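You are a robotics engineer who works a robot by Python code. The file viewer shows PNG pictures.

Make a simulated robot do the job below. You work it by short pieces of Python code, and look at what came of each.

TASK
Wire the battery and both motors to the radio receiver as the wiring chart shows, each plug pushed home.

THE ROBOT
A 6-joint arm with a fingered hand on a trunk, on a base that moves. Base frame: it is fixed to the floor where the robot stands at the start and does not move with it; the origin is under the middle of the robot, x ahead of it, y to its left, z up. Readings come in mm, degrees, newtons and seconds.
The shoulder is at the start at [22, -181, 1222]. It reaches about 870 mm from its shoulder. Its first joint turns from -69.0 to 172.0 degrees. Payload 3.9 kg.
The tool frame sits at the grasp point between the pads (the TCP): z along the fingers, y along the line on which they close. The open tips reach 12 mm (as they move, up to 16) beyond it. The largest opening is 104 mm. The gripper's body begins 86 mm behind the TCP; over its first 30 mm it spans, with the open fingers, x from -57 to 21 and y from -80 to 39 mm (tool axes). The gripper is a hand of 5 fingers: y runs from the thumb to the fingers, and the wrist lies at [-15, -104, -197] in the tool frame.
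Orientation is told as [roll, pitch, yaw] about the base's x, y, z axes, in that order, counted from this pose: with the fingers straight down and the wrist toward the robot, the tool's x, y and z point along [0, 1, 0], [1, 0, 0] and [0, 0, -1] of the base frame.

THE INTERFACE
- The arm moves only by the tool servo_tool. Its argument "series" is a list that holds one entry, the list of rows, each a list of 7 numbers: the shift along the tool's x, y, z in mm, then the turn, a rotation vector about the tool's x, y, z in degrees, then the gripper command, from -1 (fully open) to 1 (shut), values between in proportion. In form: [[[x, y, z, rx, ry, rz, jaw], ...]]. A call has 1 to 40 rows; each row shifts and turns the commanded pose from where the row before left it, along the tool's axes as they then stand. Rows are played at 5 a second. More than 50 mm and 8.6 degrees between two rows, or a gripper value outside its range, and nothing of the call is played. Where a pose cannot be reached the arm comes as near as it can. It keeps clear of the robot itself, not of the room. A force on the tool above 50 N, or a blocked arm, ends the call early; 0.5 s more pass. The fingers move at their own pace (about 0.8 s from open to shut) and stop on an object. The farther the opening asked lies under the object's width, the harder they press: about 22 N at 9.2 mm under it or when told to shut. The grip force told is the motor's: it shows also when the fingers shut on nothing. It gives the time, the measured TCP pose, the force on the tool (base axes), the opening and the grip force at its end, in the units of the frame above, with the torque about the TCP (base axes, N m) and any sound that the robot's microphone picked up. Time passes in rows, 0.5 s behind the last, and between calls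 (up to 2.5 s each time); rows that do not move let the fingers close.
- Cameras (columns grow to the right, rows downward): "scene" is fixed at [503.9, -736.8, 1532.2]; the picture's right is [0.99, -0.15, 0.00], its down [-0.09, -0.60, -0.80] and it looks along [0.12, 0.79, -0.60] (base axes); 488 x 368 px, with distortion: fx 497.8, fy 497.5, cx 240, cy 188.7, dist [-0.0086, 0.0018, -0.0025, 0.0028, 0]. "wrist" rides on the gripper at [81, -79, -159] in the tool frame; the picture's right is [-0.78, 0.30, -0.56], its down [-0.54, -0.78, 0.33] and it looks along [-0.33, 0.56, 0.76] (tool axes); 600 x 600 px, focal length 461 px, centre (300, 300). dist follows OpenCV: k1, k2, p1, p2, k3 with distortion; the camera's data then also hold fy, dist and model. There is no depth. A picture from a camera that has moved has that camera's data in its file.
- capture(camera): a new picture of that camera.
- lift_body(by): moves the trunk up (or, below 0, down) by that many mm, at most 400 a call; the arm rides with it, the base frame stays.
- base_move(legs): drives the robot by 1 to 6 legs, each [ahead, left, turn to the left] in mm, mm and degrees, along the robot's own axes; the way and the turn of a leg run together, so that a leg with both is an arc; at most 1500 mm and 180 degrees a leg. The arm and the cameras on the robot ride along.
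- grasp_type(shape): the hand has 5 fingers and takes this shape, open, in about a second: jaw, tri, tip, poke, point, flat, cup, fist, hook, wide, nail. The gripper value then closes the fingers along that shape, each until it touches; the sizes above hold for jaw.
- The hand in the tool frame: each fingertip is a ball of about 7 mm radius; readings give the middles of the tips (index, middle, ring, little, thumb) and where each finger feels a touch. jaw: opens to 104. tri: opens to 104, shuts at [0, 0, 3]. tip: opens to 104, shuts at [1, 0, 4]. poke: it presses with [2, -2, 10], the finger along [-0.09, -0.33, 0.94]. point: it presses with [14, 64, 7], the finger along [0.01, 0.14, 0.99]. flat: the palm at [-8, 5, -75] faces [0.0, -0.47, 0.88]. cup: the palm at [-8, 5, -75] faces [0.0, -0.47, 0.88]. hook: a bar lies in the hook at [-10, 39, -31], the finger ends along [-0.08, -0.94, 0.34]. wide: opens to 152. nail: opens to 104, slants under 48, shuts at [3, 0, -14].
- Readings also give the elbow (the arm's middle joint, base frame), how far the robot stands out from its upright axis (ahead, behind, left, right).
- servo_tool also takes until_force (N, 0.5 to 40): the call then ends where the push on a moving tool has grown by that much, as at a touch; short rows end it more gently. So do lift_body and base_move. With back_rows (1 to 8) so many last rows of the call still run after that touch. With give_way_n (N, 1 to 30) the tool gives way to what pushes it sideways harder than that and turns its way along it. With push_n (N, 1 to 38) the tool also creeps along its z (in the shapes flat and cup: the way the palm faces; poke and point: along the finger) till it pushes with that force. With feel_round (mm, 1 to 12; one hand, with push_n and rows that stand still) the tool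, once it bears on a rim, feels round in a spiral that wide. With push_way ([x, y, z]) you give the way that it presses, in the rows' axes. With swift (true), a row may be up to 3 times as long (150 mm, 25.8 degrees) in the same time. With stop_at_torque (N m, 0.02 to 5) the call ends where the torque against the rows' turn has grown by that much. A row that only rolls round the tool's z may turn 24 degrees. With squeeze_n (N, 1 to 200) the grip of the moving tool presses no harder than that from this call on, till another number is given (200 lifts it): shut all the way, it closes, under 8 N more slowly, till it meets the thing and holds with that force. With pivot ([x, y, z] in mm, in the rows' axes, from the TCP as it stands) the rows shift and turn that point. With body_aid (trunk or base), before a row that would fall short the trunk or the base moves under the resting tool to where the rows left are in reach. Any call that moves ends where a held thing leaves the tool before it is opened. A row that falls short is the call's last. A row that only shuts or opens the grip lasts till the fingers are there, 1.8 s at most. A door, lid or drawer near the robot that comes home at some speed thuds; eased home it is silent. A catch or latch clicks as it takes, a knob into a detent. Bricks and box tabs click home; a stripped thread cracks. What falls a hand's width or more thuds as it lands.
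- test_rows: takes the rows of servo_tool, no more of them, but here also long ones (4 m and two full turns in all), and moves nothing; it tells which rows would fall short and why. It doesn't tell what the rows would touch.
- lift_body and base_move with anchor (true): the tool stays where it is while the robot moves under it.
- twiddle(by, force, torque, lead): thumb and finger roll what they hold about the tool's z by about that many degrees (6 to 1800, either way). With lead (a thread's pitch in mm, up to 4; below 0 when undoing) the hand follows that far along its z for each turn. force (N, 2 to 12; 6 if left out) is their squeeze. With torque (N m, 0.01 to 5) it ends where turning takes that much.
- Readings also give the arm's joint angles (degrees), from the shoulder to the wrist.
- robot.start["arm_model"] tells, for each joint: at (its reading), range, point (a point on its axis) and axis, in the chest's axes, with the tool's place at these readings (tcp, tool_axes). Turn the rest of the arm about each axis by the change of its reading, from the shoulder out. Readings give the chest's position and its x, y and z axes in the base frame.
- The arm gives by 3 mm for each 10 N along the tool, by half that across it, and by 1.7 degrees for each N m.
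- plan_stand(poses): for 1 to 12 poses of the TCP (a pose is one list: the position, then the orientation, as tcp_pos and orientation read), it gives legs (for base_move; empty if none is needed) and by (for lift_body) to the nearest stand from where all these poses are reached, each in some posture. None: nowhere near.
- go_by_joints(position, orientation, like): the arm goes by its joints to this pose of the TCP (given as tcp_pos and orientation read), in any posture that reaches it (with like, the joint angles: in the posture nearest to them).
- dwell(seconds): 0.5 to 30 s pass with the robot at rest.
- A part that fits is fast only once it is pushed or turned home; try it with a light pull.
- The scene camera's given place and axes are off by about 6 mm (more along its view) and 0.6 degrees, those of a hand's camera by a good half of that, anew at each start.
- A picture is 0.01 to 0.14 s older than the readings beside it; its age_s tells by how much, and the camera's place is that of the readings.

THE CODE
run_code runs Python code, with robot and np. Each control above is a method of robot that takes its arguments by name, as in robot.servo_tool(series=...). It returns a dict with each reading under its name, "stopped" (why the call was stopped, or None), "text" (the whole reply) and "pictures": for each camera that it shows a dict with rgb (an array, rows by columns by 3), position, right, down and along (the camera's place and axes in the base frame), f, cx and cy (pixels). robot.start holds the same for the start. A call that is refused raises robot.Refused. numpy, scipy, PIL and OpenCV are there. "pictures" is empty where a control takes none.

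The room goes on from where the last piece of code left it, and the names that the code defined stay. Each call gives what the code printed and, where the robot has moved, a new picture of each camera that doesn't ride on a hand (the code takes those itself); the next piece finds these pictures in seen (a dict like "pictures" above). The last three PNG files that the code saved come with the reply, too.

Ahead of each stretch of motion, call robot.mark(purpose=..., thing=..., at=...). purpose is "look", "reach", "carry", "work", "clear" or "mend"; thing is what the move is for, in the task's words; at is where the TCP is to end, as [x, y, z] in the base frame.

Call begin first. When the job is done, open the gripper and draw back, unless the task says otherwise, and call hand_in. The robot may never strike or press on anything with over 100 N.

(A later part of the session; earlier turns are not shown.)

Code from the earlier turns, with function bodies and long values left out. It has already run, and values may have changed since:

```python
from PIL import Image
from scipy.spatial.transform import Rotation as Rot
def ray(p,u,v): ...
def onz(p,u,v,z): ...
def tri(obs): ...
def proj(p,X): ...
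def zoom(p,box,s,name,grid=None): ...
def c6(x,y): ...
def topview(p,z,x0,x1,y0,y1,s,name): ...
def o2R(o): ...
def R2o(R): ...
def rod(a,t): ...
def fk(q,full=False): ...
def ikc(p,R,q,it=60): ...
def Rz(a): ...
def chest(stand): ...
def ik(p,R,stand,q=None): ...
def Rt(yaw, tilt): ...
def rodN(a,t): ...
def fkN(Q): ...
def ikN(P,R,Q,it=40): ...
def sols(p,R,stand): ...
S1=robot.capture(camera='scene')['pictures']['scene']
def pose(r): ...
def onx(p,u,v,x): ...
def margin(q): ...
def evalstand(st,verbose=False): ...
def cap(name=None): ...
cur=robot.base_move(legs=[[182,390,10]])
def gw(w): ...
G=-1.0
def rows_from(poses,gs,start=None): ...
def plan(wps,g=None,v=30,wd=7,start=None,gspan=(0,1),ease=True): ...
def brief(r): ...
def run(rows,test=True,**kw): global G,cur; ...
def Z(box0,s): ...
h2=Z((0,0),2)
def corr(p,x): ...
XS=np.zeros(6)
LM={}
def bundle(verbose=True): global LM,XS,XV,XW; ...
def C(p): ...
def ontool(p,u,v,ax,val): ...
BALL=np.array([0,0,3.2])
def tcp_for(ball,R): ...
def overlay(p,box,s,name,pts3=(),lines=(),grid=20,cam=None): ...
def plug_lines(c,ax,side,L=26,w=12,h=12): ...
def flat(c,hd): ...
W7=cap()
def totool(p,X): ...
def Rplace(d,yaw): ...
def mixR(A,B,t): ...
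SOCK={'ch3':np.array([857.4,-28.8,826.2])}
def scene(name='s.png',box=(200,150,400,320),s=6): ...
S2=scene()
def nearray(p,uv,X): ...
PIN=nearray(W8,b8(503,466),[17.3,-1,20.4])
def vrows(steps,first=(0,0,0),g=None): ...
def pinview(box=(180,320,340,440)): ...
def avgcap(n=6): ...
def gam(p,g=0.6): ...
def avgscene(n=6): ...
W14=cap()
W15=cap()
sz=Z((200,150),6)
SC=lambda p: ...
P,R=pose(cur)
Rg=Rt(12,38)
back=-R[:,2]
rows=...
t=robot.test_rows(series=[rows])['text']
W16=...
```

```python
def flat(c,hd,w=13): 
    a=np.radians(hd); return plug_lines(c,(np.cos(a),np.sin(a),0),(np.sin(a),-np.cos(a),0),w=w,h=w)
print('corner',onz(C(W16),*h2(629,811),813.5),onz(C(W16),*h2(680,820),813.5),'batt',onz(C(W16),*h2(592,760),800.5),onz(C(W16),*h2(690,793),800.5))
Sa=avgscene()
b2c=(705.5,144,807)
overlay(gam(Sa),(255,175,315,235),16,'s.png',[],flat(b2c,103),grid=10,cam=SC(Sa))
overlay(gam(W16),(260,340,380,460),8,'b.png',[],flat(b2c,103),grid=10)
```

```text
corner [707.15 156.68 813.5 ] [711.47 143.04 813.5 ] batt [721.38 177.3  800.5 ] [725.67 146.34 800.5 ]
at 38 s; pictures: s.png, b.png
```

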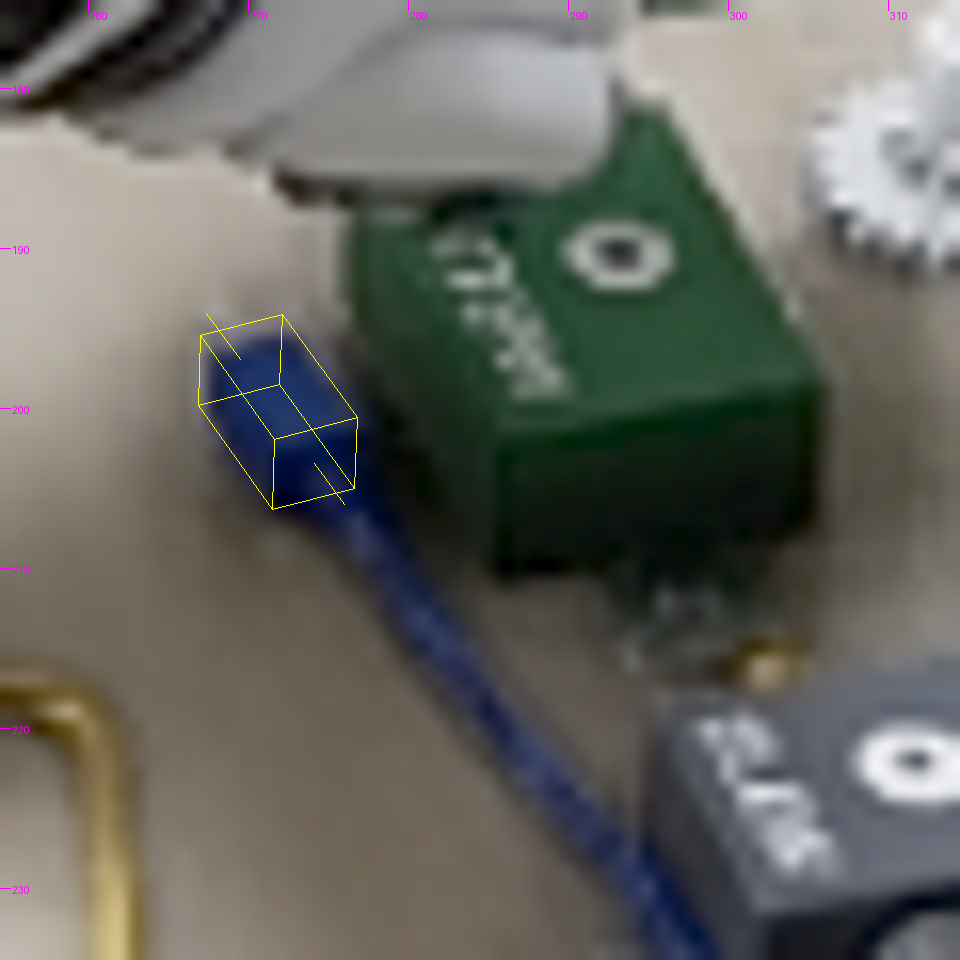

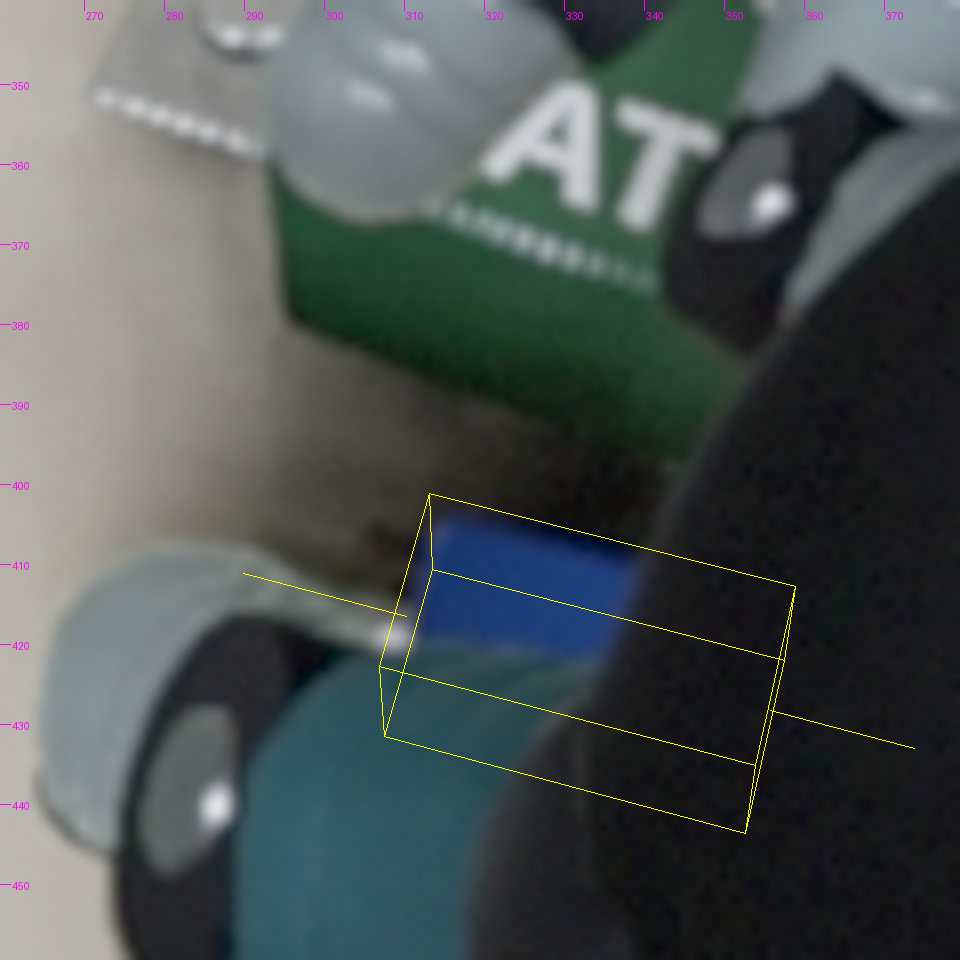

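```python
Rg=Rt(13,38); IDX=np.array([0.2,17.8,4.0])
tg=np.array([706.5,140,820.])-Rg@IDX; print(tg)
robot.mark(purpose='reach',thing='second blue lead plug, to slide it clear of the battery',at=tg.tolist())
run(plan([(tg+[0,0,9],Rg)],v=22),test=False)
W17=cap(); overlay(W17,(220,280,420,480),5,'b.png',[W17['tcp']+W17['R']@IDX],flat((705,142.5,807),106))
```

```text
[689.75 133.44 823.03]
{'stopped': None, 't': 39.6, 'tcp_pos': [689.4, 133.4, 831.2], 'orientation': [38.4, 0.1, 12.9], 'contact_force': [0.3, 0.4, 0.2], 'torque': [0.01, 0.0, 0.03], 'width': 22.8, 'grasp_force': 0.1, 'joint angles': [8.8, 48.1, 0.0, 89.2, 85.4, -59.3, 1.7]}
tips [0.0, 18.4, 4.2] [0.8, -18.8, 2.8]
  > joints allow a turn about the tool's z of: [90.0, -60.0]
at 40 s; pictures: scene, b.png
```

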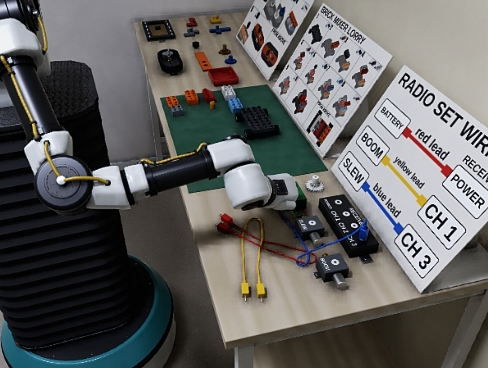

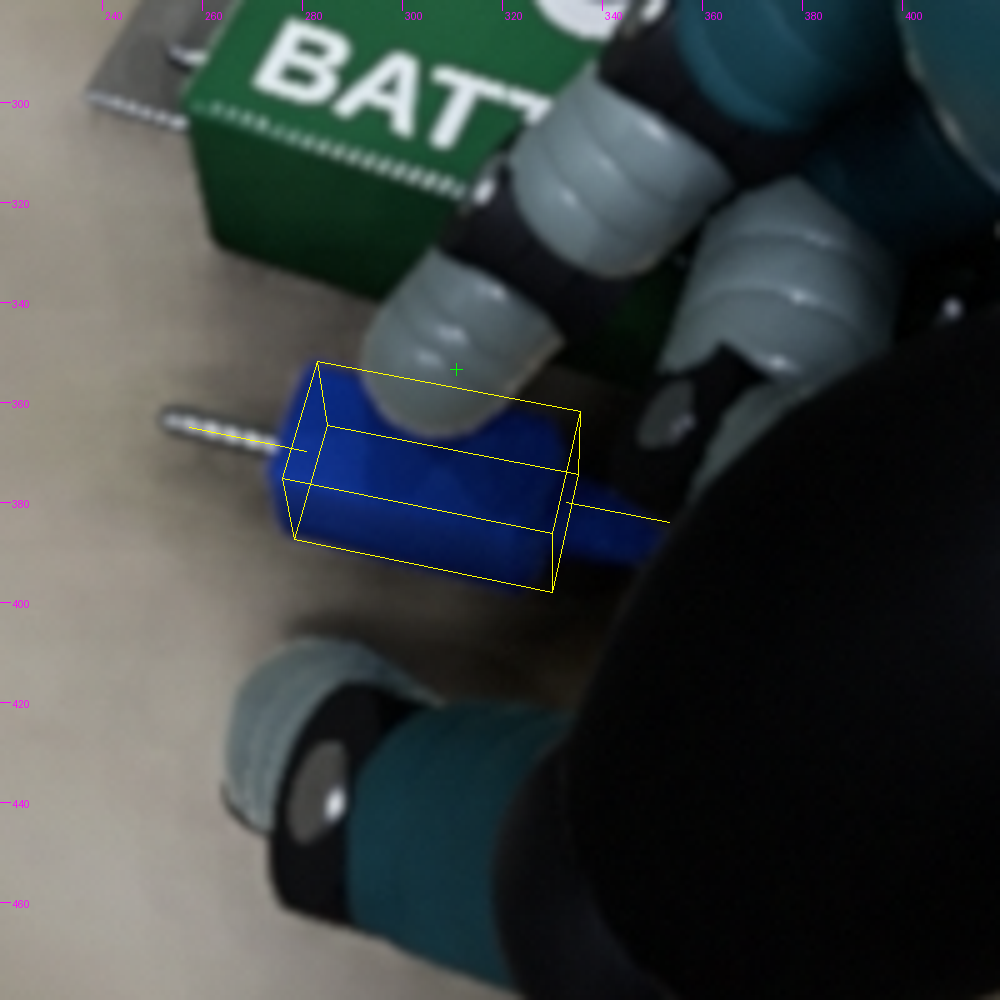

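```python
run(vrows([-3,-2,-1.5,-1.5,-1.5,-1.5,-1.5,-1.5],first=(1.5,1.5,0)),test=False,until_force=2.5)
P,R=pose(cur); print('index',P+R@IDX)
W18=cap(); zoom(W18,(220,280,420,480),5,'b.png',20)
```

```text
{'stopped': "stopped in row 6: the force on the tool changed by as much as was asked; the commanded pose now lies on the row's line, as far along as the tool got", 't': 41.3, 'tcp_pos': [690.3, 134.8, 824.8], 'orientation': [38.4, 0.0, 12.8], 'contact_force': [0.1, 0.0, -0.3], 'torque': [-0.01, 0.01, -0.01], 'width': 23.3, 'grasp_force': 0.0, 'joint angles': [9.2, 47.0, 0.0, 88.2, 84.6, -59.5, 0.9]}
tips [0.0, 18.4, 4.2] [0.8, -18.8, 2.8]
  > joints allow a turn about the tool's z of: [90.0, -50.0]
  > stopped in row 6: the force on the tool changed by as much as was asked; the commanded pose now lies on the row's line, as far along as the tool got
index [707.07 141.32 821.79]
at 41 s; pictures: scene, b.png
```

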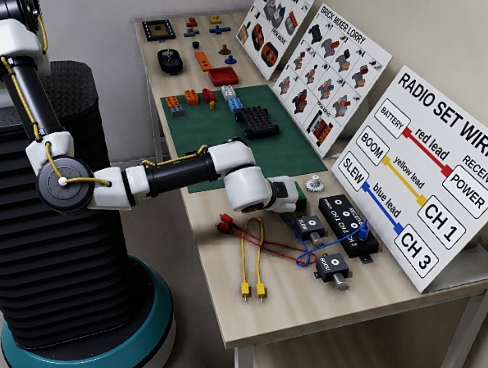

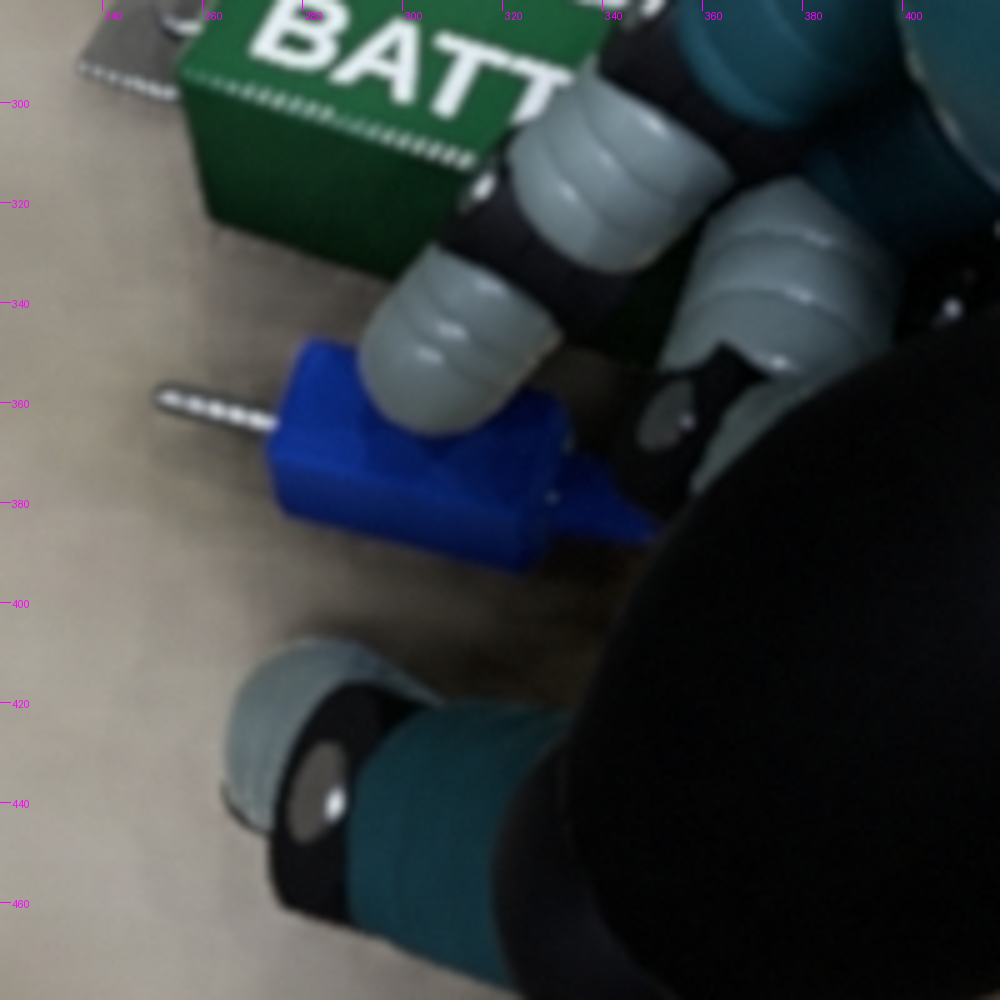

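```python
P,R=pose(cur); dn=(R.T@np.array([0,0,-1.])).tolist()
dv=np.array([-0.985,-0.17,0])
rows=[[*(R.T@np.array([0,0,-1.5])),0,0,0,G],[0,0,0,0,0,0,G]]+[[*(R.T@(dv*s)),0,0,0,G] for s in (2,4,5,6,6,6,4,2)]
robot.mark(purpose='work',thing='second blue lead plug, slide it clear of the battery',at=(P+dv*35).tolist())
run(rows,test=False,push_n=2.5,push_way=dn)
P,R=pose(cur); print('index',P+R@IDX)
W19=cap(); zoom(W19,(220,280,420,480),5,'b.png',20)
```

```text
{'stopped': None, 't': 43.7, 'tcp_pos': [655.6, 128.9, 822.1], 'orientation': [38.4, 0.0, 12.8], 'contact_force': [-0.5, -0.1, -0.1], 'torque': [-0.04, 0.0, 0.0], 'width': 23.3, 'grasp_force': 0.0, 'joint angles': [-0.5, 53.6, 0.0, 94.7, 90.7, -51.8, 1.6]}
tips [0.0, 18.4, 4.2] [0.8, -18.8, 2.8]
  > joints allow a turn about the tool's z of: [90.0, -70.0]
index [672.37 135.42 819.09]
at 44 s; pictures: scene, b.png
```

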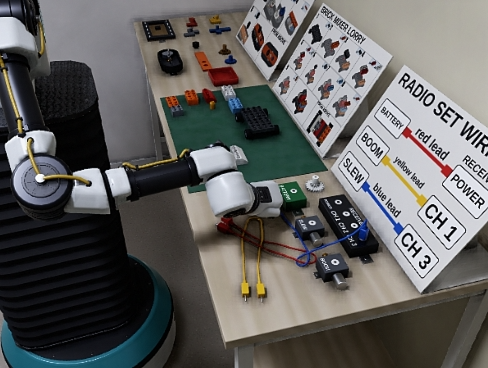

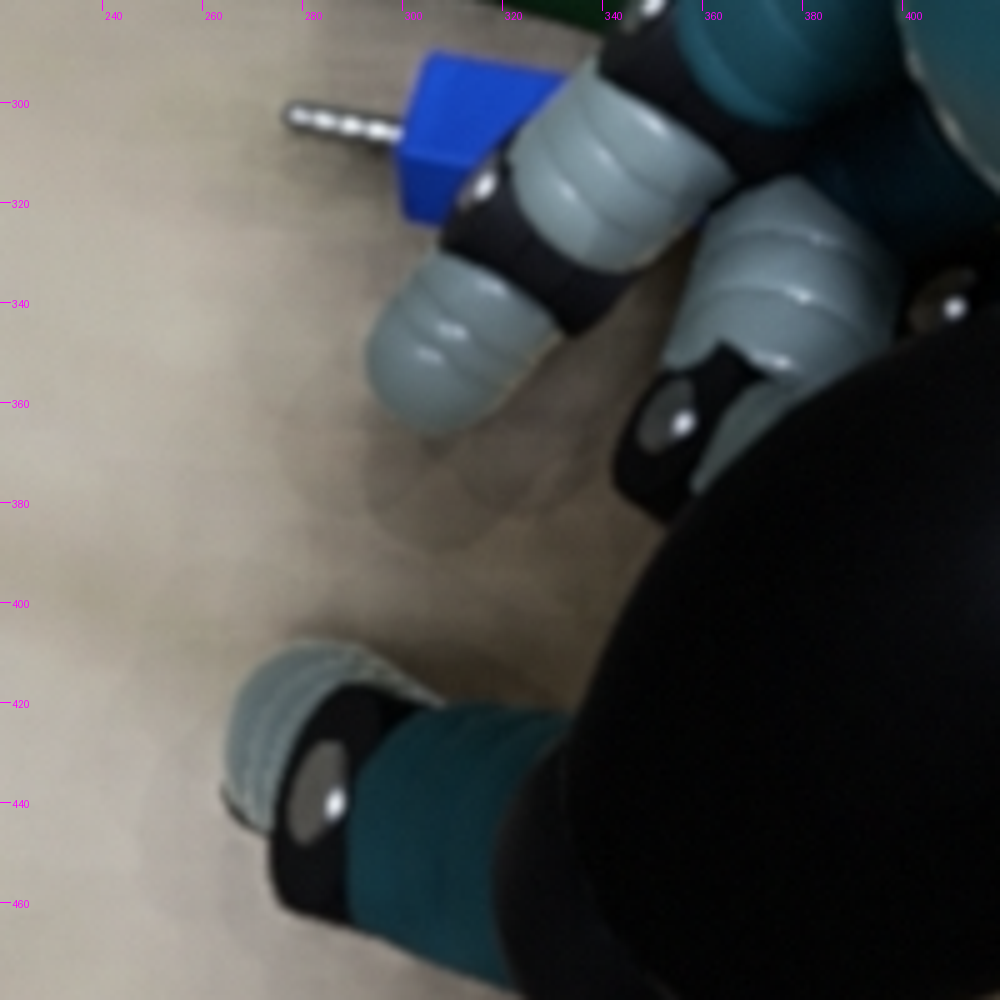

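```python
z5=Z((220,280),5)
for W,tip,base in ((W17,(160,418),(277,444)),(W18,(152,395),(275,421)),(W19,(282,113),(398,132))):
    a=onz(C(W),*z5(*tip),807); b=onz(C(W),*z5(*base),807); d=(a-b)/np.linalg.norm(a-b); print(a,b,np.degrees(np.arctan2(d[1],d[0])),b-13*d)
print(onz(C(W19),*z5(434,51),813.5),onz(C(W19),*z5(565,76),813.5),onz(C(W19),*z5(398,151),813.5),onz(C(W19),*z5(407,218),800.5))
Image.fromarray(W19['rgb']).resize((1200,1200),Image.BICUBIC).save('a.png')
```

```text
[697.65 169.75 807.  ] [700.72 157.92 807.  ] 104.53740919442589 [703.98 145.34 807.  ]
[697.28 167.19 807.  ] [700.48 155.31 807.  ] 105.06558634206223 [703.86 142.75 807.  ]
[696.35 167.08 807.  ] [699.82 155.22 807.  ] 106.28358920841106 [703.46 142.74 807.  ]
[706.42 154.38 813.5 ] [709.71 141.15 813.5 ] [693.94 151.49 813.5 ] [694.65 151.59 800.5 ]
at 44 s; pictures: a.png
```

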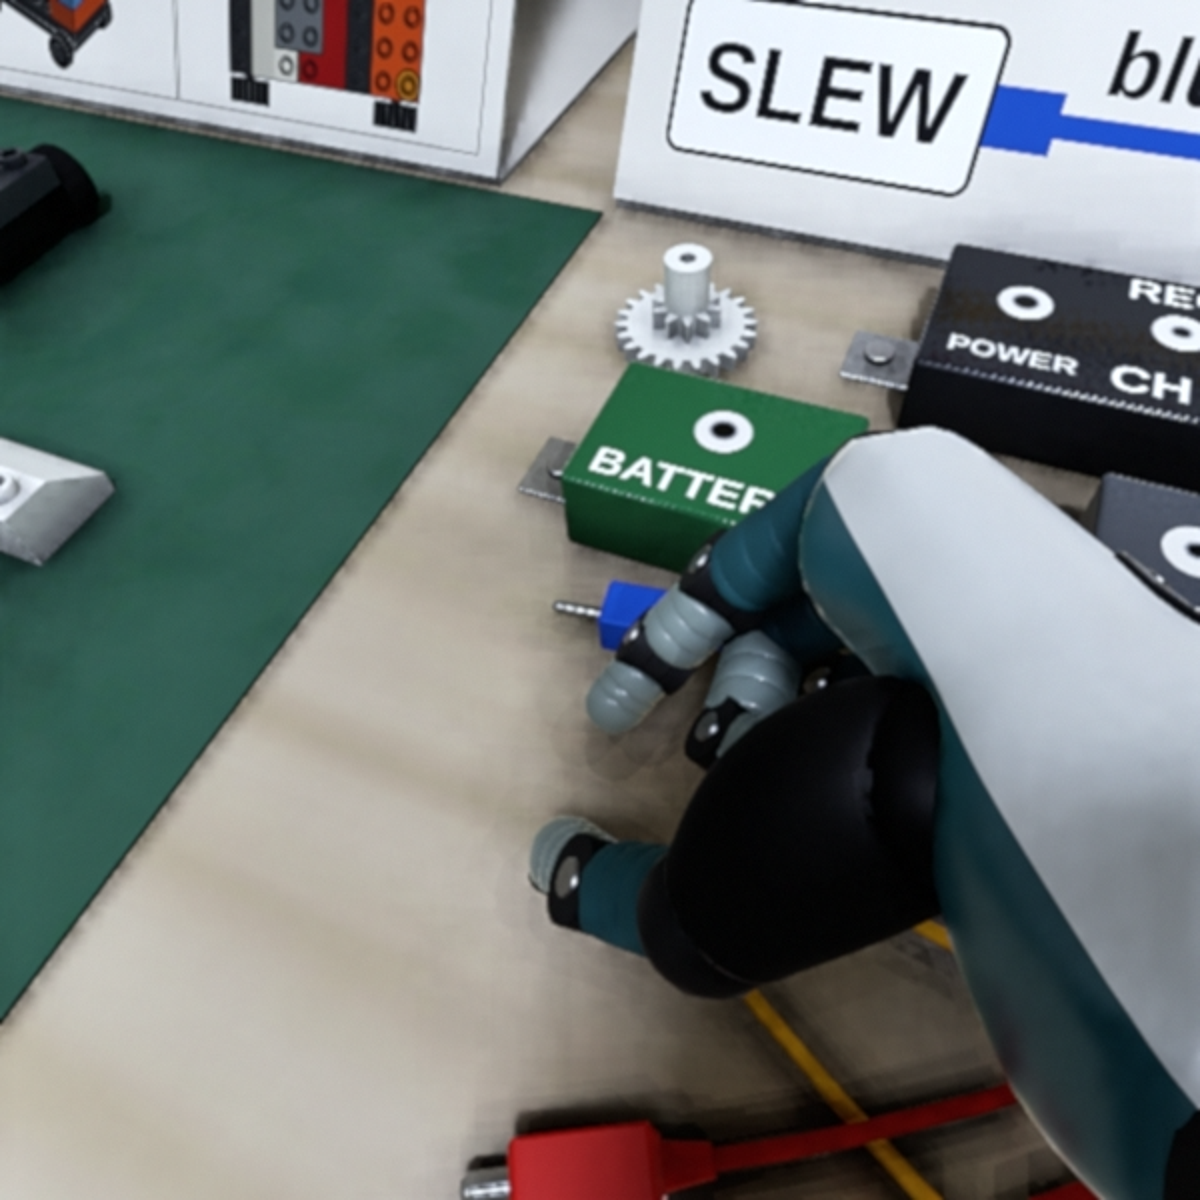

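```python
for W,uv in ((W17,(215,243)),(W18,(210,217))): print('batt corner',onz(C(W),*z5(*uv),800.5))
print('ring PIP screw',ontool(W19,*z5(950,300),0,-19),'mid DIP screw',ontool(W19,*z5(667,415),0,-2))
S1c=SC(S1); P1=np.array([448.6,-390.3,1064.9]); R1=o2R([0.1,0.1,0])
def onx1(u,v,x):
    o,d=ray(S1c,u,v); o=R1.T@(o-P1); d=R1.T@d; return o+d*(x-o[0])/d[0]
for nm,u,v,x in [('little PIP',163.5,355.5,-48),('little DIP',143.5,355,-46),('ring PIP',175.5,346,-33),('mid PIP',181.5,334,-17),('idx tip',199.5,335,1)]: print(nm,onx1(u,v,x))
for nm,k in (('mid',(-10,33,-35)),('ring',(-27,29,-38)),('little',(-42,22,-46))): print(nm,W18['tcp']+W18['R']@np.array(k))
st=(147.1,405.8,10.7,0)
for yaw,t in ((96,-20),(96,-35),(80,-25),(16,10),(16,0)): print(yaw,t,sols((715,143,815),Rt(yaw,t),st))
```

```text
batt corner [720.91 178.97 800.5 ]
batt corner [720.38 176.23 800.5 ]
ring PIP screw [-19.    21.16 -40.15] mid DIP screw [ -2.     3.4  -31.33]
little PIP [-48.    20.18 -35.62]
little DIP [-46.     0.91 -37.79]
ring PIP [-33.    32.02 -27.55]
mid PIP [-17.    38.85 -24.57]
idx tip [ 1.   57.7   5.34]
mid [729.03 113.27 846.02]
ring [728.5   97.57 837.81]
little [725.38  79.71 834.76]
96 -20 [[23, 36, 84, 72, -86, -92], [26, 39, 58, -103, 82, 65]]
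96 -35 [[11, 42, 93, 78, -67, -99], [14, 42, 68, -91, 66, 56]]
80 -25 [[13, 38, 96, 64, -69, -75], [15, 42, 72, -102, 64, 81]]
16 10 [[14, 33, 96, 44, -69, 1], [16, 43, 76, -118, 59, 163]]
16 0 [[13, 28, 99, 29, -72, -1], [15, 43, 83, -131, 61, 169]]
at 44 s; pictures: none, as the robot has not moved
```

```python
def Rr(yaw,tilt,roll): return Rz(yaw)@Rot.from_euler('y',-roll,degrees=True).as_matrix()@Rt(0,tilt)
Rh=Rr(12,12,12); P,R=pose(cur)
tg=np.array([717.0,146.5,829.])-Rh@IDX; print(tg,'thumb',tg+Rh@np.array([0.5,-18.5,3]))
robot.mark(purpose='mend',thing='second blue lead plug, hook it clear of the battery',at=tg.tolist())
rows=plan([(P+[8,3,16],mixR(R,Rh,.35)),(tg+[-10,-2,8],mixR(R,Rh,.85)),(tg,Rh)],v=18,wd=6)
run(rows)
W20=cap(); I=W20['tcp']+W20['R']@IDX; print(I)
overlay(W20,(220,280,420,480),5,'b.png',[I,(I[0],I[1],817),(I[0],I[1],813.5)],flat((703.5,142.7,807),106)+[((721,177,827.5),(728.5,111,827.5)),((721,177,800.5),(728.5,111,800.5))])
```

```text
[699.4  141.71 829.09] thumb [682.04 139.16 822.47]
test: every row is in reach
fingertips at the last pose, as now bent (base frame): [[717.0, 146.0, 828.0], [691.0, 120.0, 871.0], [690.0, 103.0, 875.0], [691.0, 90.0, 879.0], [682.0, 138.0, 821.0]]
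{'stopped': None, 't': 45.6, 'tcp_pos': [699.8, 142.0, 829.9], 'orientation': [11.7, -12.1, 12.3], 'contact_force': [-1.5, 0.5, 1.8], 'torque': [-0.01, -0.03, 0.02], 'width': 23.6, 'grasp_force': 0.0, 'joint angles': [0.1, 39.8, 0.0, 106.5, 43.4, -49.9, 11.0]}
tips [0.4, 16.8, 4.0] [0.8, -18.8, 2.8]
  > touch: [[-4.1, 22.6, 5.9], -, -, -, -]
  > joints allow a turn about the tool's z of: [120.0, -110.0]
[717.38 146.86 829.84]
at 46 s; pictures: scene, b.png
```

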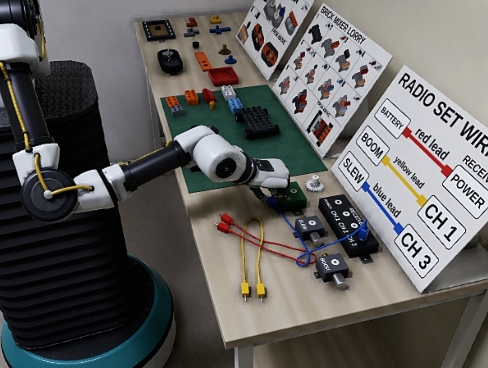

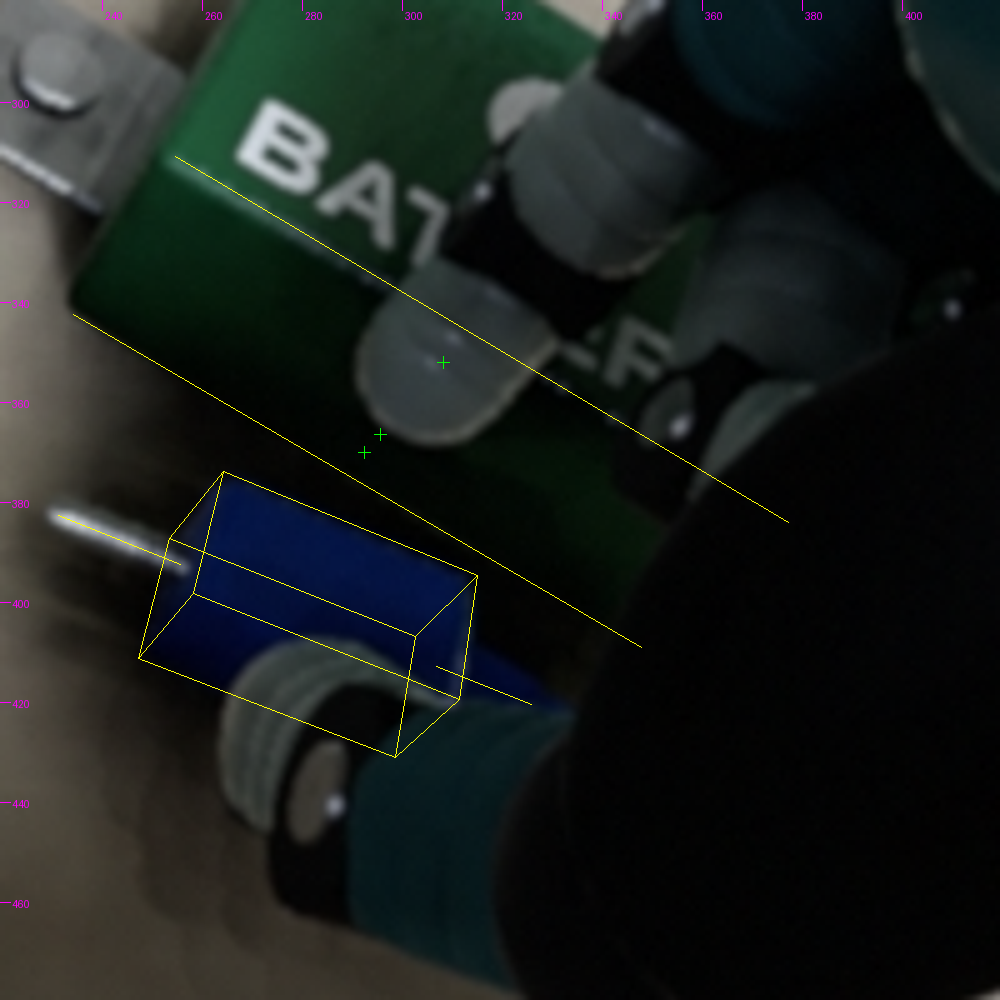

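```python
I0=np.array([717.4,146.9,829.8])
seq=[((715.0,146.3,828),12),((714.8,146.3,824),12),((714.3,146.2,820.5),12),((713,146,818),12),((710.5,145.3,816.5),10),((706.5,144.3,814.5),7),((701,143,813),4),((695,141.5,812),1.5),((689,140,811.5),0),((684,139,811.5),0),((681,138.3,811.5),0)]
poses=[(np.array(p)-Rr(12,12,ro)@IDX,Rr(12,12,ro)) for p,ro in seq]
print([round((p+R@np.array([0.5,-18.5,3]))[2],1) for p,R in poses])
robot.mark(purpose='mend',thing='second blue lead plug, sweep it clear of the battery',at=poses[-1][0].tolist())
run(rows_from(poses,[G]*len(poses)),test=False,until_force=7)
W21=cap(); I=W21['tcp']+W21['R']@IDX; print(I)
zoom(W21,(220,280,420,480),5,'b.png',20)
```

```text
[np.float64(821.5), np.float64(817.5), np.float64(814.0), np.float64(811.5), np.float64(811.2), np.float64(811.1), np.float64(811.5), np.float64(812.1), np.float64(812.5), np.float64(812.5), np.float64(812.5)]
{'stopped': None, 't': 48.3, 'tcp_pos': [663.1, 133.6, 813.8], 'orientation': [12.0, 0.1, 11.7], 'contact_force': [-0.4, 0.1, 0.5], 'torque': [0.01, 0.0, 0.0], 'width': 23.6, 'grasp_force': 0.1, 'joint angles': [-0.4, 41.7, 0.0, 108.2, 45.2, -62.3, 14.8]}
tips [-0.2, 17.4, 3.4] [0.8, -18.8, 2.8]
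  > joints allow a turn about the tool's z of: [100.0, -100.0]
[680.32 138.21 809.9 ]
at 48 s; pictures: scene, b.png
```

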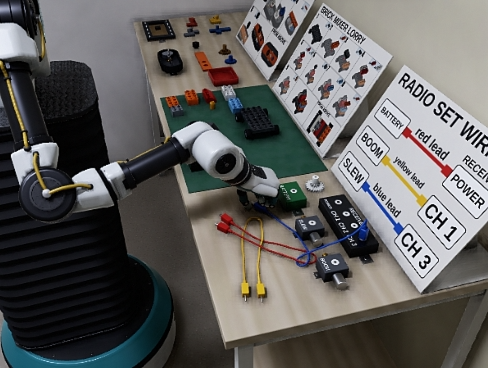

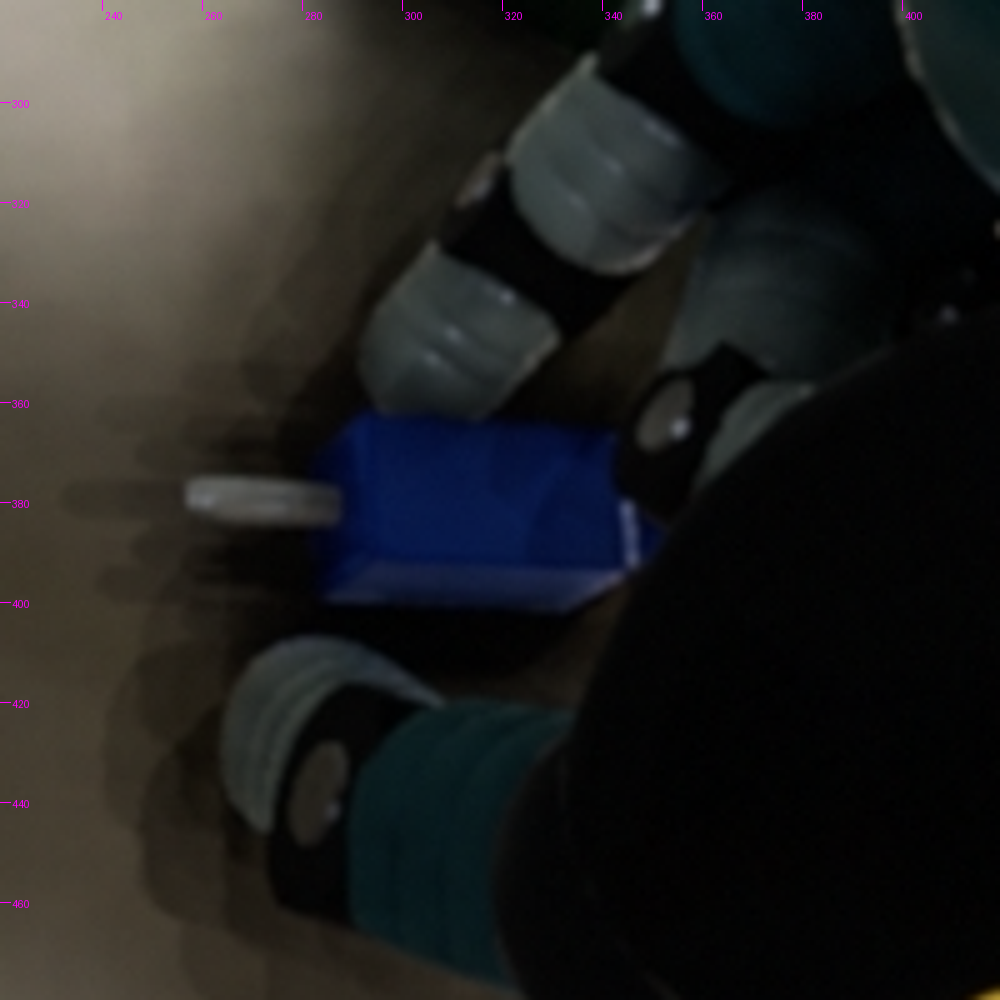

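```python
def plugpose(W,tip,base,z=807,cam=None):
    c=cam or C(W); a=onz(c,*tip,z); b=onz(c,*base,z); d=(a-b)/np.linalg.norm(a-b); hd=np.degrees(np.arctan2(d[1],d[0])); print('tip',a,'base',b,'hd',round(hd,1),'centre',b-13*d); return b-13*d,hd
c,hd=plugpose(W21,z5(187,495),z5(340,505))
e1=onz(C(W21),*z5(373,562),813.5);e2=onz(C(W21),*z5(620,568),813.5);print(e1,e2,np.degrees(np.arctan2(*(e1-e2)[[1,0]])))
e1=onz(C(W21),*z5(362,412),813.5);e2=onz(C(W21),*z5(615,432),813.5);print(e1,e2,np.degrees(np.arctan2(*(e1-e2)[[1,0]])))
overlay(gam(W21),(220,280,420,480),5,'b.png',[],flat(c,hd))
S6=scene()
for yaw in (25,30,35):
    Rg=Rt(yaw,38); tg=tcp_for((c[0],c[1],810.3),Rg)
    print(yaw,[(nm,(tg+Rg@np.array(k)).round().tolist()) for nm,k in (('mid',(-10,35,-30)),('ring',(-27,30,-34)),('little',(-42,22,-42)),('edge',(-52,25,-80)))],sols(tg,Rg,st))
```

```text
tip [655.83 148.96 807.  ] base [663.44 137.52 807.  ] hd 123.6 centre [670.64 126.7  807.  ]
[657.82 133.69 813.5 ] [671.11 114.95 813.5 ] 125.35441950582123
[668.44 141.1  813.5 ] [681.86 121.04 813.5 ] 123.76929213337692
25 [('mid', [714.0, 116.0, 830.0]), ('ring', [717.0, 99.0, 823.0]), ('little', [716.0, 81.0, 820.0]), ('edge', [732.0, 54.0, 844.0])] [[15, 46, 78, 91, -72, -16], [19, 44, 51, -85, 74, 138]]
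30 [('mid', [715.0, 120.0, 830.0]), ('ring', [719.0, 103.0, 823.0]), ('little', [720.0, 85.0, 820.0]), ('edge', [738.0, 59.0, 844.0])] [[20, 44, 73, 90, -78, -21], [23, 42, 45, -88, 80, 133]]
35 [('mid', [716.0, 124.0, 830.0]), ('ring', [721.0, 108.0, 823.0]), ('little', [724.0, 89.0, 820.0]), ('edge', [744.0, 66.0, 844.0])] [[24, 42, 68, 89, -84, -27], [28, 41, 40, -91, 85, 128]]
at 48 s; pictures: b.png, s.png
```

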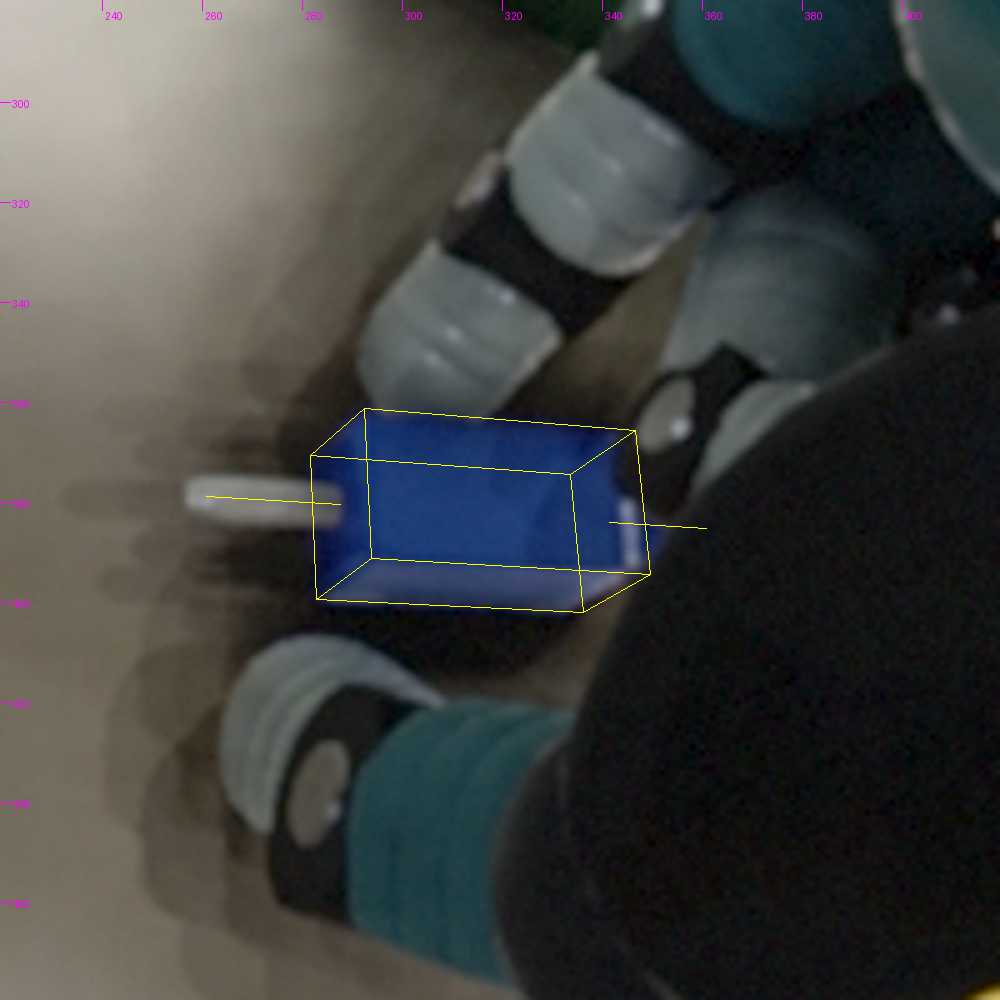

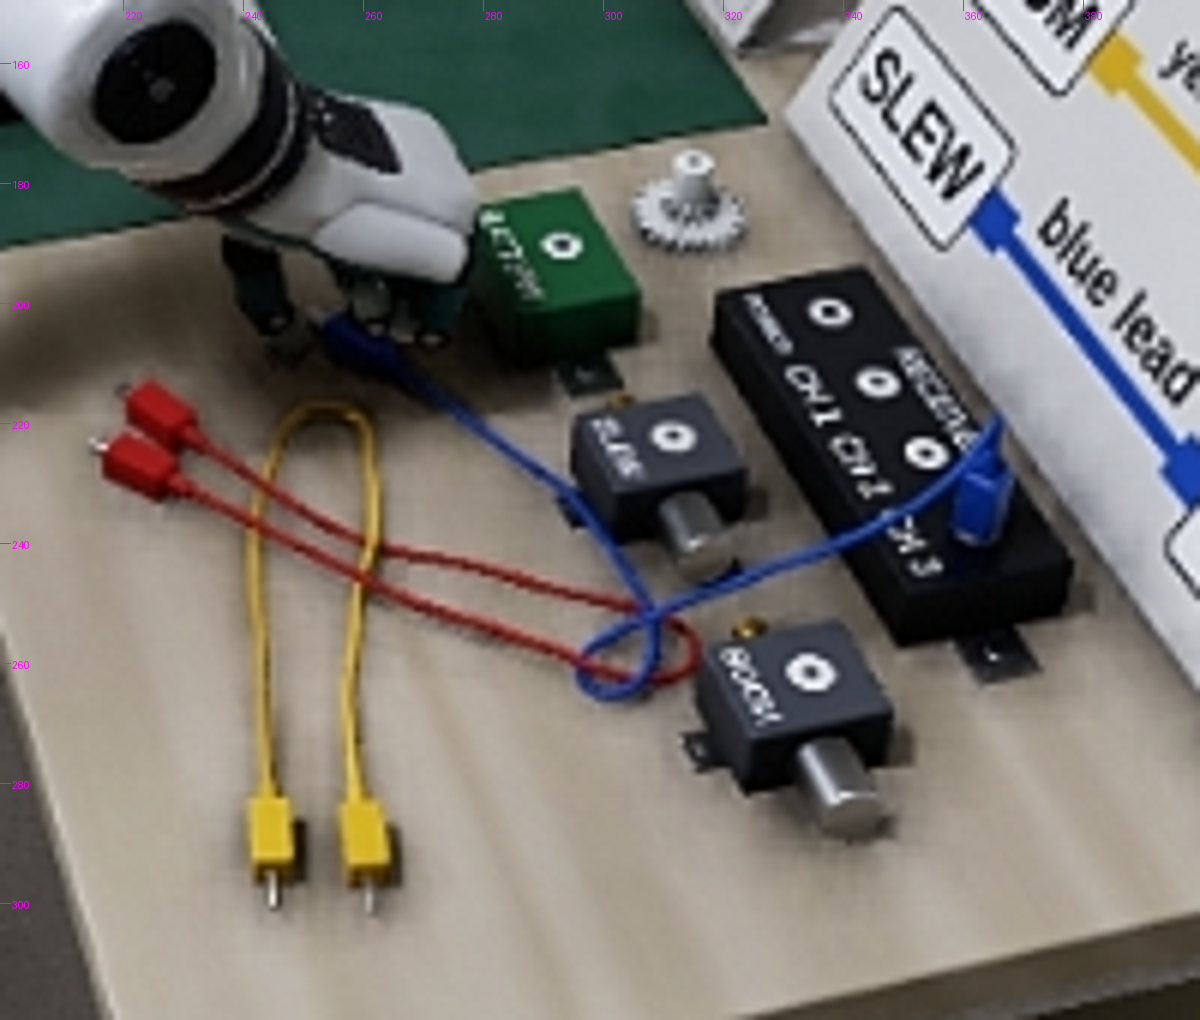

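```python
P,R=pose(cur); B0=P+R@BALL; Rg=Rt(31,37); B1=np.array([c[0]-0.3,c[1]+0.3,812.5])
poses=[]
for t in (0.12,0.32,0.54,0.76,0.93,1):
    Ri=mixR(R,Rg,t); B=B0+(B1-B0)*min(1,t*1.15)+[0,0,1.0*np.sin(np.pi*t)]; poses.append((tcp_for(B,Ri),Ri))
for z in (811,809.8,808.6): poses.append((tcp_for((B1[0],B1[1],z),Rg),Rg))
robot.mark(purpose='reach',thing='second blue lead plug',at=poses[-2][0].tolist())
run(rows_from(poses,[G]*len(poses)),test=False,until_force=3.5)
W22=cap(); print('ball',W22['tcp']+W22['R']@BALL)
overlay(gam(W22),(220,280,420,480),5,'b.png',[],flat(c,hd))
```

```text
{'stopped': None, 't': 50.7, 'tcp_pos': [672.0, 124.0, 811.8], 'orientation': [37.0, 0.1, 31.1], 'contact_force': [0.0, -1.7, 3.7], 'torque': [-0.05, 0.06, 0.01], 'width': 20.8, 'grasp_force': 0.0, 'joint angles': [19.5, 43.7, 0.0, 74.2, 89.0, -78.3, -21.5]}
tips [-0.2, 17.4, 3.4] [0.7, -19.2, 3.7]
  > touch: [-, -, -, -, [-4.6, -21.4, 11.7]]
  > joints allow a turn about the tool's z of: [100.0, -30.0]
ball [671.   125.65 809.24]
at 51 s; pictures: scene, b.png
```

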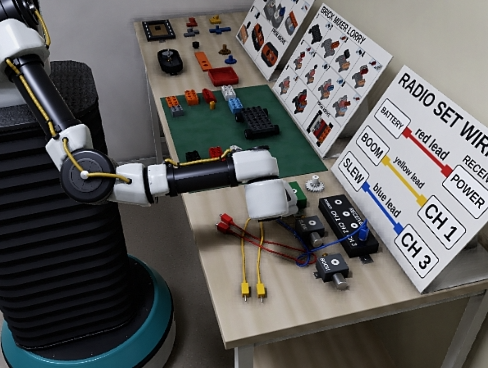

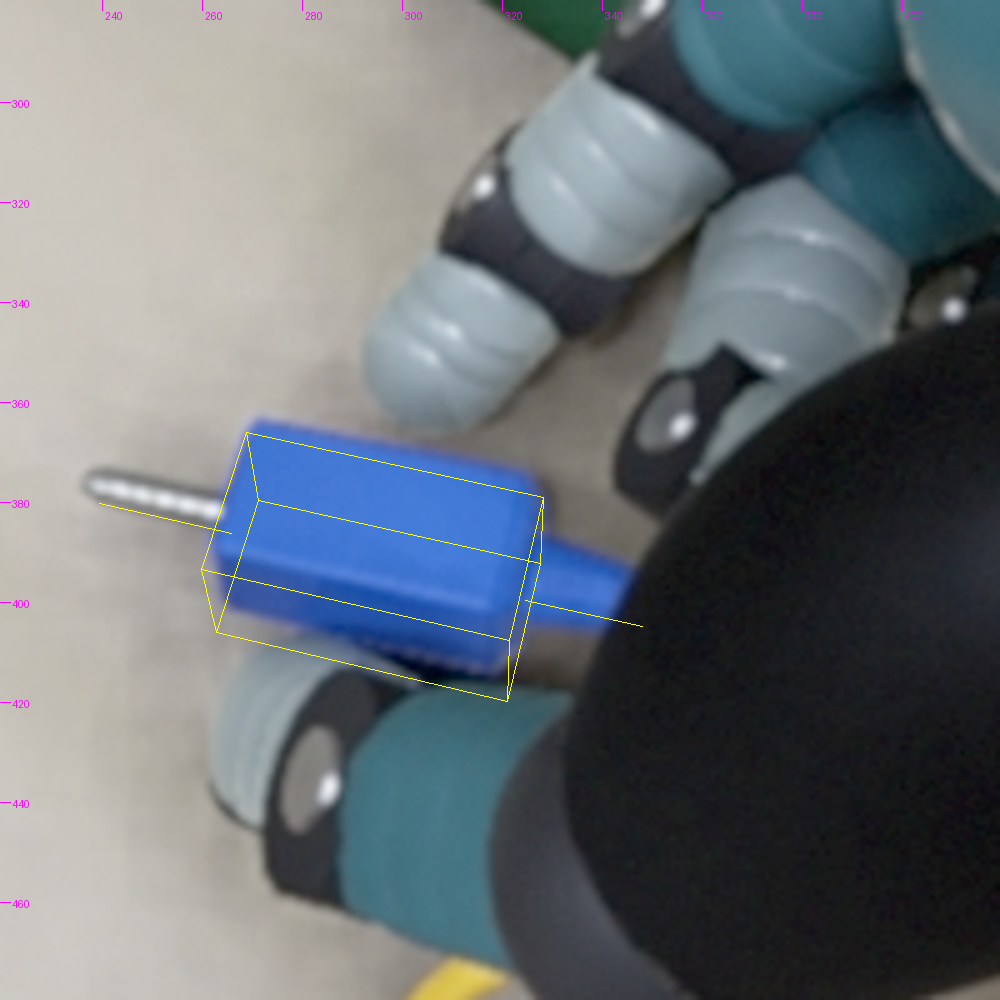

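```python
robot.mark(purpose='work',thing='second blue lead plug',at=cur['tcp_pos'])
P,R=pose(cur)
d=R.T@np.array([0,0.4,0.3])
run([[*d,0,0,0,gw(15)],[0,0,0,0,0,0,gw(9)],[0,0,0,0,0,0,1],[0,0,0,0,0,0,1]],test=False)
W23=cap(); zoom(W23,(220,330,380,450),7,'b.png',10)
```

```text
{'stopped': None, 't': 52.2, 'tcp_pos': [673.0, 124.1, 811.9], 'orientation': [37.1, 0.2, 31.0], 'contact_force': [0.5, 0.7, 2.2], 'torque': [-0.02, 0.01, -0.01], 'width': 12.5, 'grasp_force': 10.2, 'joint angles': [19.4, 43.7, 0.0, 74.2, 89.1, -78.1, -21.5]}
tips [1.6, 10.4, 3.2] [1.2, -13.1, 1.2]
  > mean force: [-0.03, 0.17, 1.26]
  > touch: [[0.7, 7.5, 2.3], -, -, -, [0.3, -7.3, 3.3]]
  > joints allow a turn about the tool's z of: [100.0, -30.0]
at 52 s; pictures: scene, b.png
```

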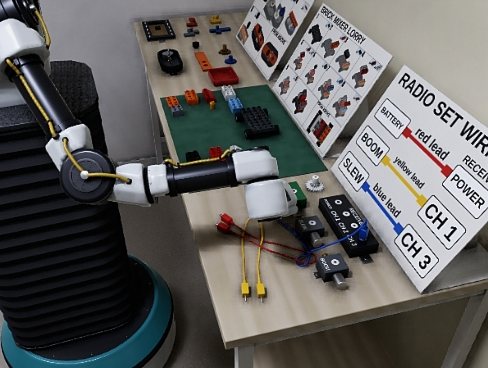

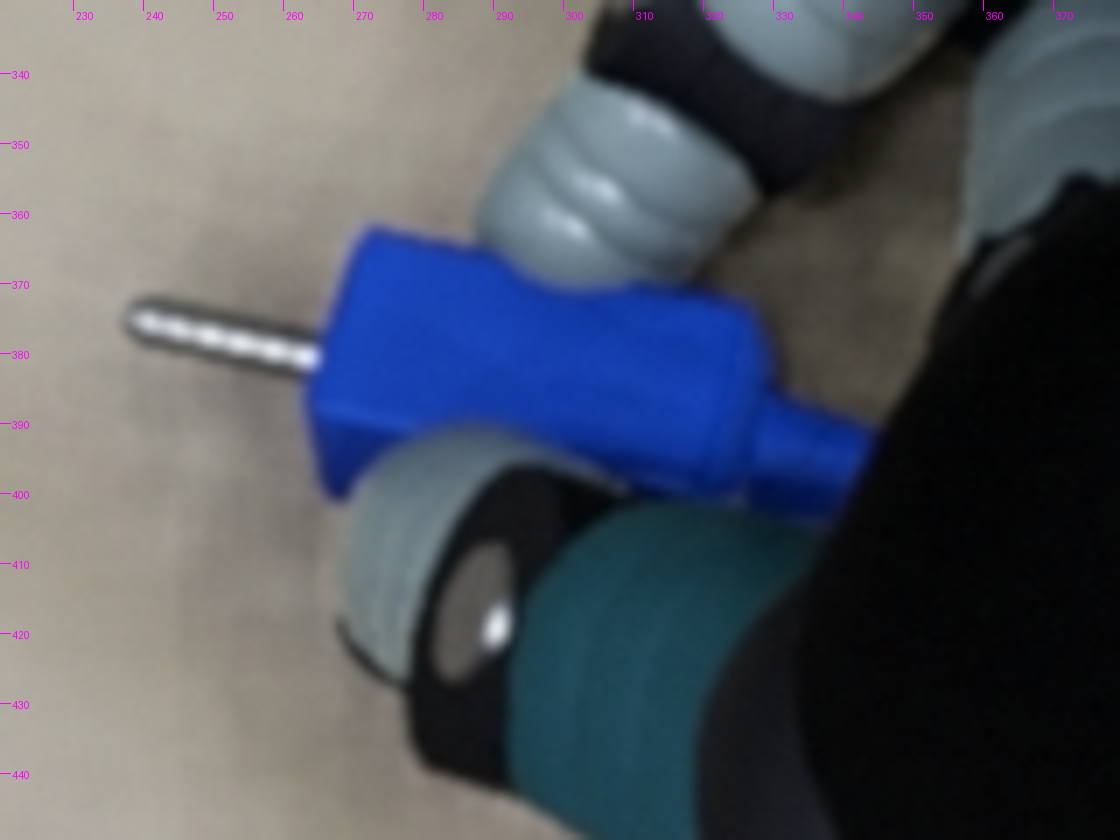

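```python
z7=Z((220,330),7)
def inhand(W,tip,base,z=807):
    a=totool(W,onz(C(W),*tip,z)); b=totool(W,onz(C(W),*base,z)); return a,(a-b)/np.linalg.norm(a-b)
PIN,DIR=inhand(W23,z7(125,317),z7(320,357)); print(PIN,DIR)
SOCK['slew']=LM['slew'].copy()
Rp=Rplace(DIR,42); tp=SOCK['slew']+[0,0,24]-Rp@PIN; print(tp,R2o(Rp))
robot.mark(purpose='carry',thing='second blue lead plug to SLEW',at=tp.tolist())
run(vrows([1,5,12],g=1),test=False)
if cur['grasp_force']>18 and cur['width']>10:
    P,R=pose(cur)
    rows=plan([(P+[5,-10,35],mixR(R,Rp,.15)),((730,70,895),mixR(R,Rp,.65)),(tp,Rp)],v=22,wd=6.5)
    t=robot.test_rows(series=[rows])['text']; print(len(rows),t[:60])
    if t.startswith('every row'):
        run(rows,test=False); W24=cap('a.png'); S7=scene()
        overlay(W24,(160,320,360,440),6,'b.png',[SOCK['slew'],W24['tcp']+W24['R']@PIN],[(SOCK['slew'],SOCK['slew']+[0,0,24])],grid=10)
```

```text
[21.36 -1.31 22.31] [ 0.8  -0.06  0.6 ]
[764.84  35.73 880.66] [-52.89  -3.71  42.  ]
{'stopped': None, 't': 53.2, 'tcp_pos': [672.2, 125.2, 828.3], 'orientation': [36.9, 0.0, 31.0], 'contact_force': [0.6, -0.2, 0.5], 'torque': [0.01, 0.0, -0.05], 'width': 13.3, 'grasp_force': 10.2, 'joint angles': [18.5, 45.5, 0.0, 77.7, 90.3, -78.0, -18.6]}
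tips [1.6, 10.4, 3.2] [1.2, -13.1, 1.2]
  > touch: [[1.3, 7.1, 3.1], -, -, -, [1.2, -6.3, 2.5]]
  > joints allow a turn about the tool's z of: [90.0, -40.0]
at 53 s; pictures: scene
```

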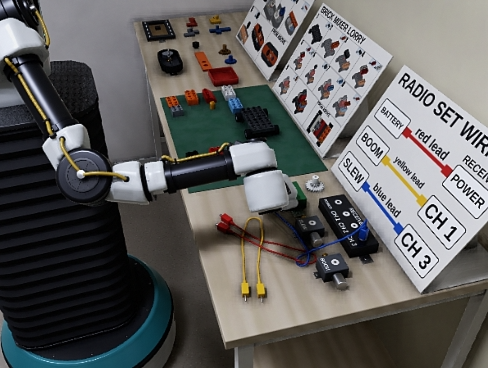

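```python
W23b=cap(); zoom(W23b,(220,330,380,450),7,'b.png',10); zoom(W7,(220,330,380,450),7,'a.png',10)
print(cur['text'])
```

```text
t: 53.2
tcp_pos: [672.2, 125.2, 828.3]
orientation: [36.9, 0.0, 31.0]
contact_force: [0.6, -0.2, 0.5]
torque: [0.01, 0.0, -0.05]
width: 13.3
grasp_force: 10.2
shape: tip
fingertips: [[1.6, 10.4, 3.2], [-8.4, -1.9, -58.6], [-25.3, -5.2, -64.6], [-37.5, -4.8, -70.3], [1.2, -13.1, 1.2]]
touch: [[1.3, 7.1, 3.1], -, -, -, [1.2, -6.3, 2.5]]
joint angles: [18.5, 45.5, 0.0, 77.7, 90.3, -78.0, -18.6]
elbow: [337.0, 15.9, 1008.7]
joints allow a turn about the tool's z of: [90.0, -40.0]
trunk travel left (down, up): [-329.0, 128.0]
robot x, y, heading: [147.1, 405.7, 10.7]
stands out: [527.0, 284.0, 284.0, 587.0]
chest position: [130.6, 398.2, 1224.8]
chest axes: [[0.9817, 0.1849, -0.0454], [-0.1849, 0.9827, 0.0038], [0.0453, 0.0047, 0.999]]
at 53 s; pictures: b.png, a.png
```

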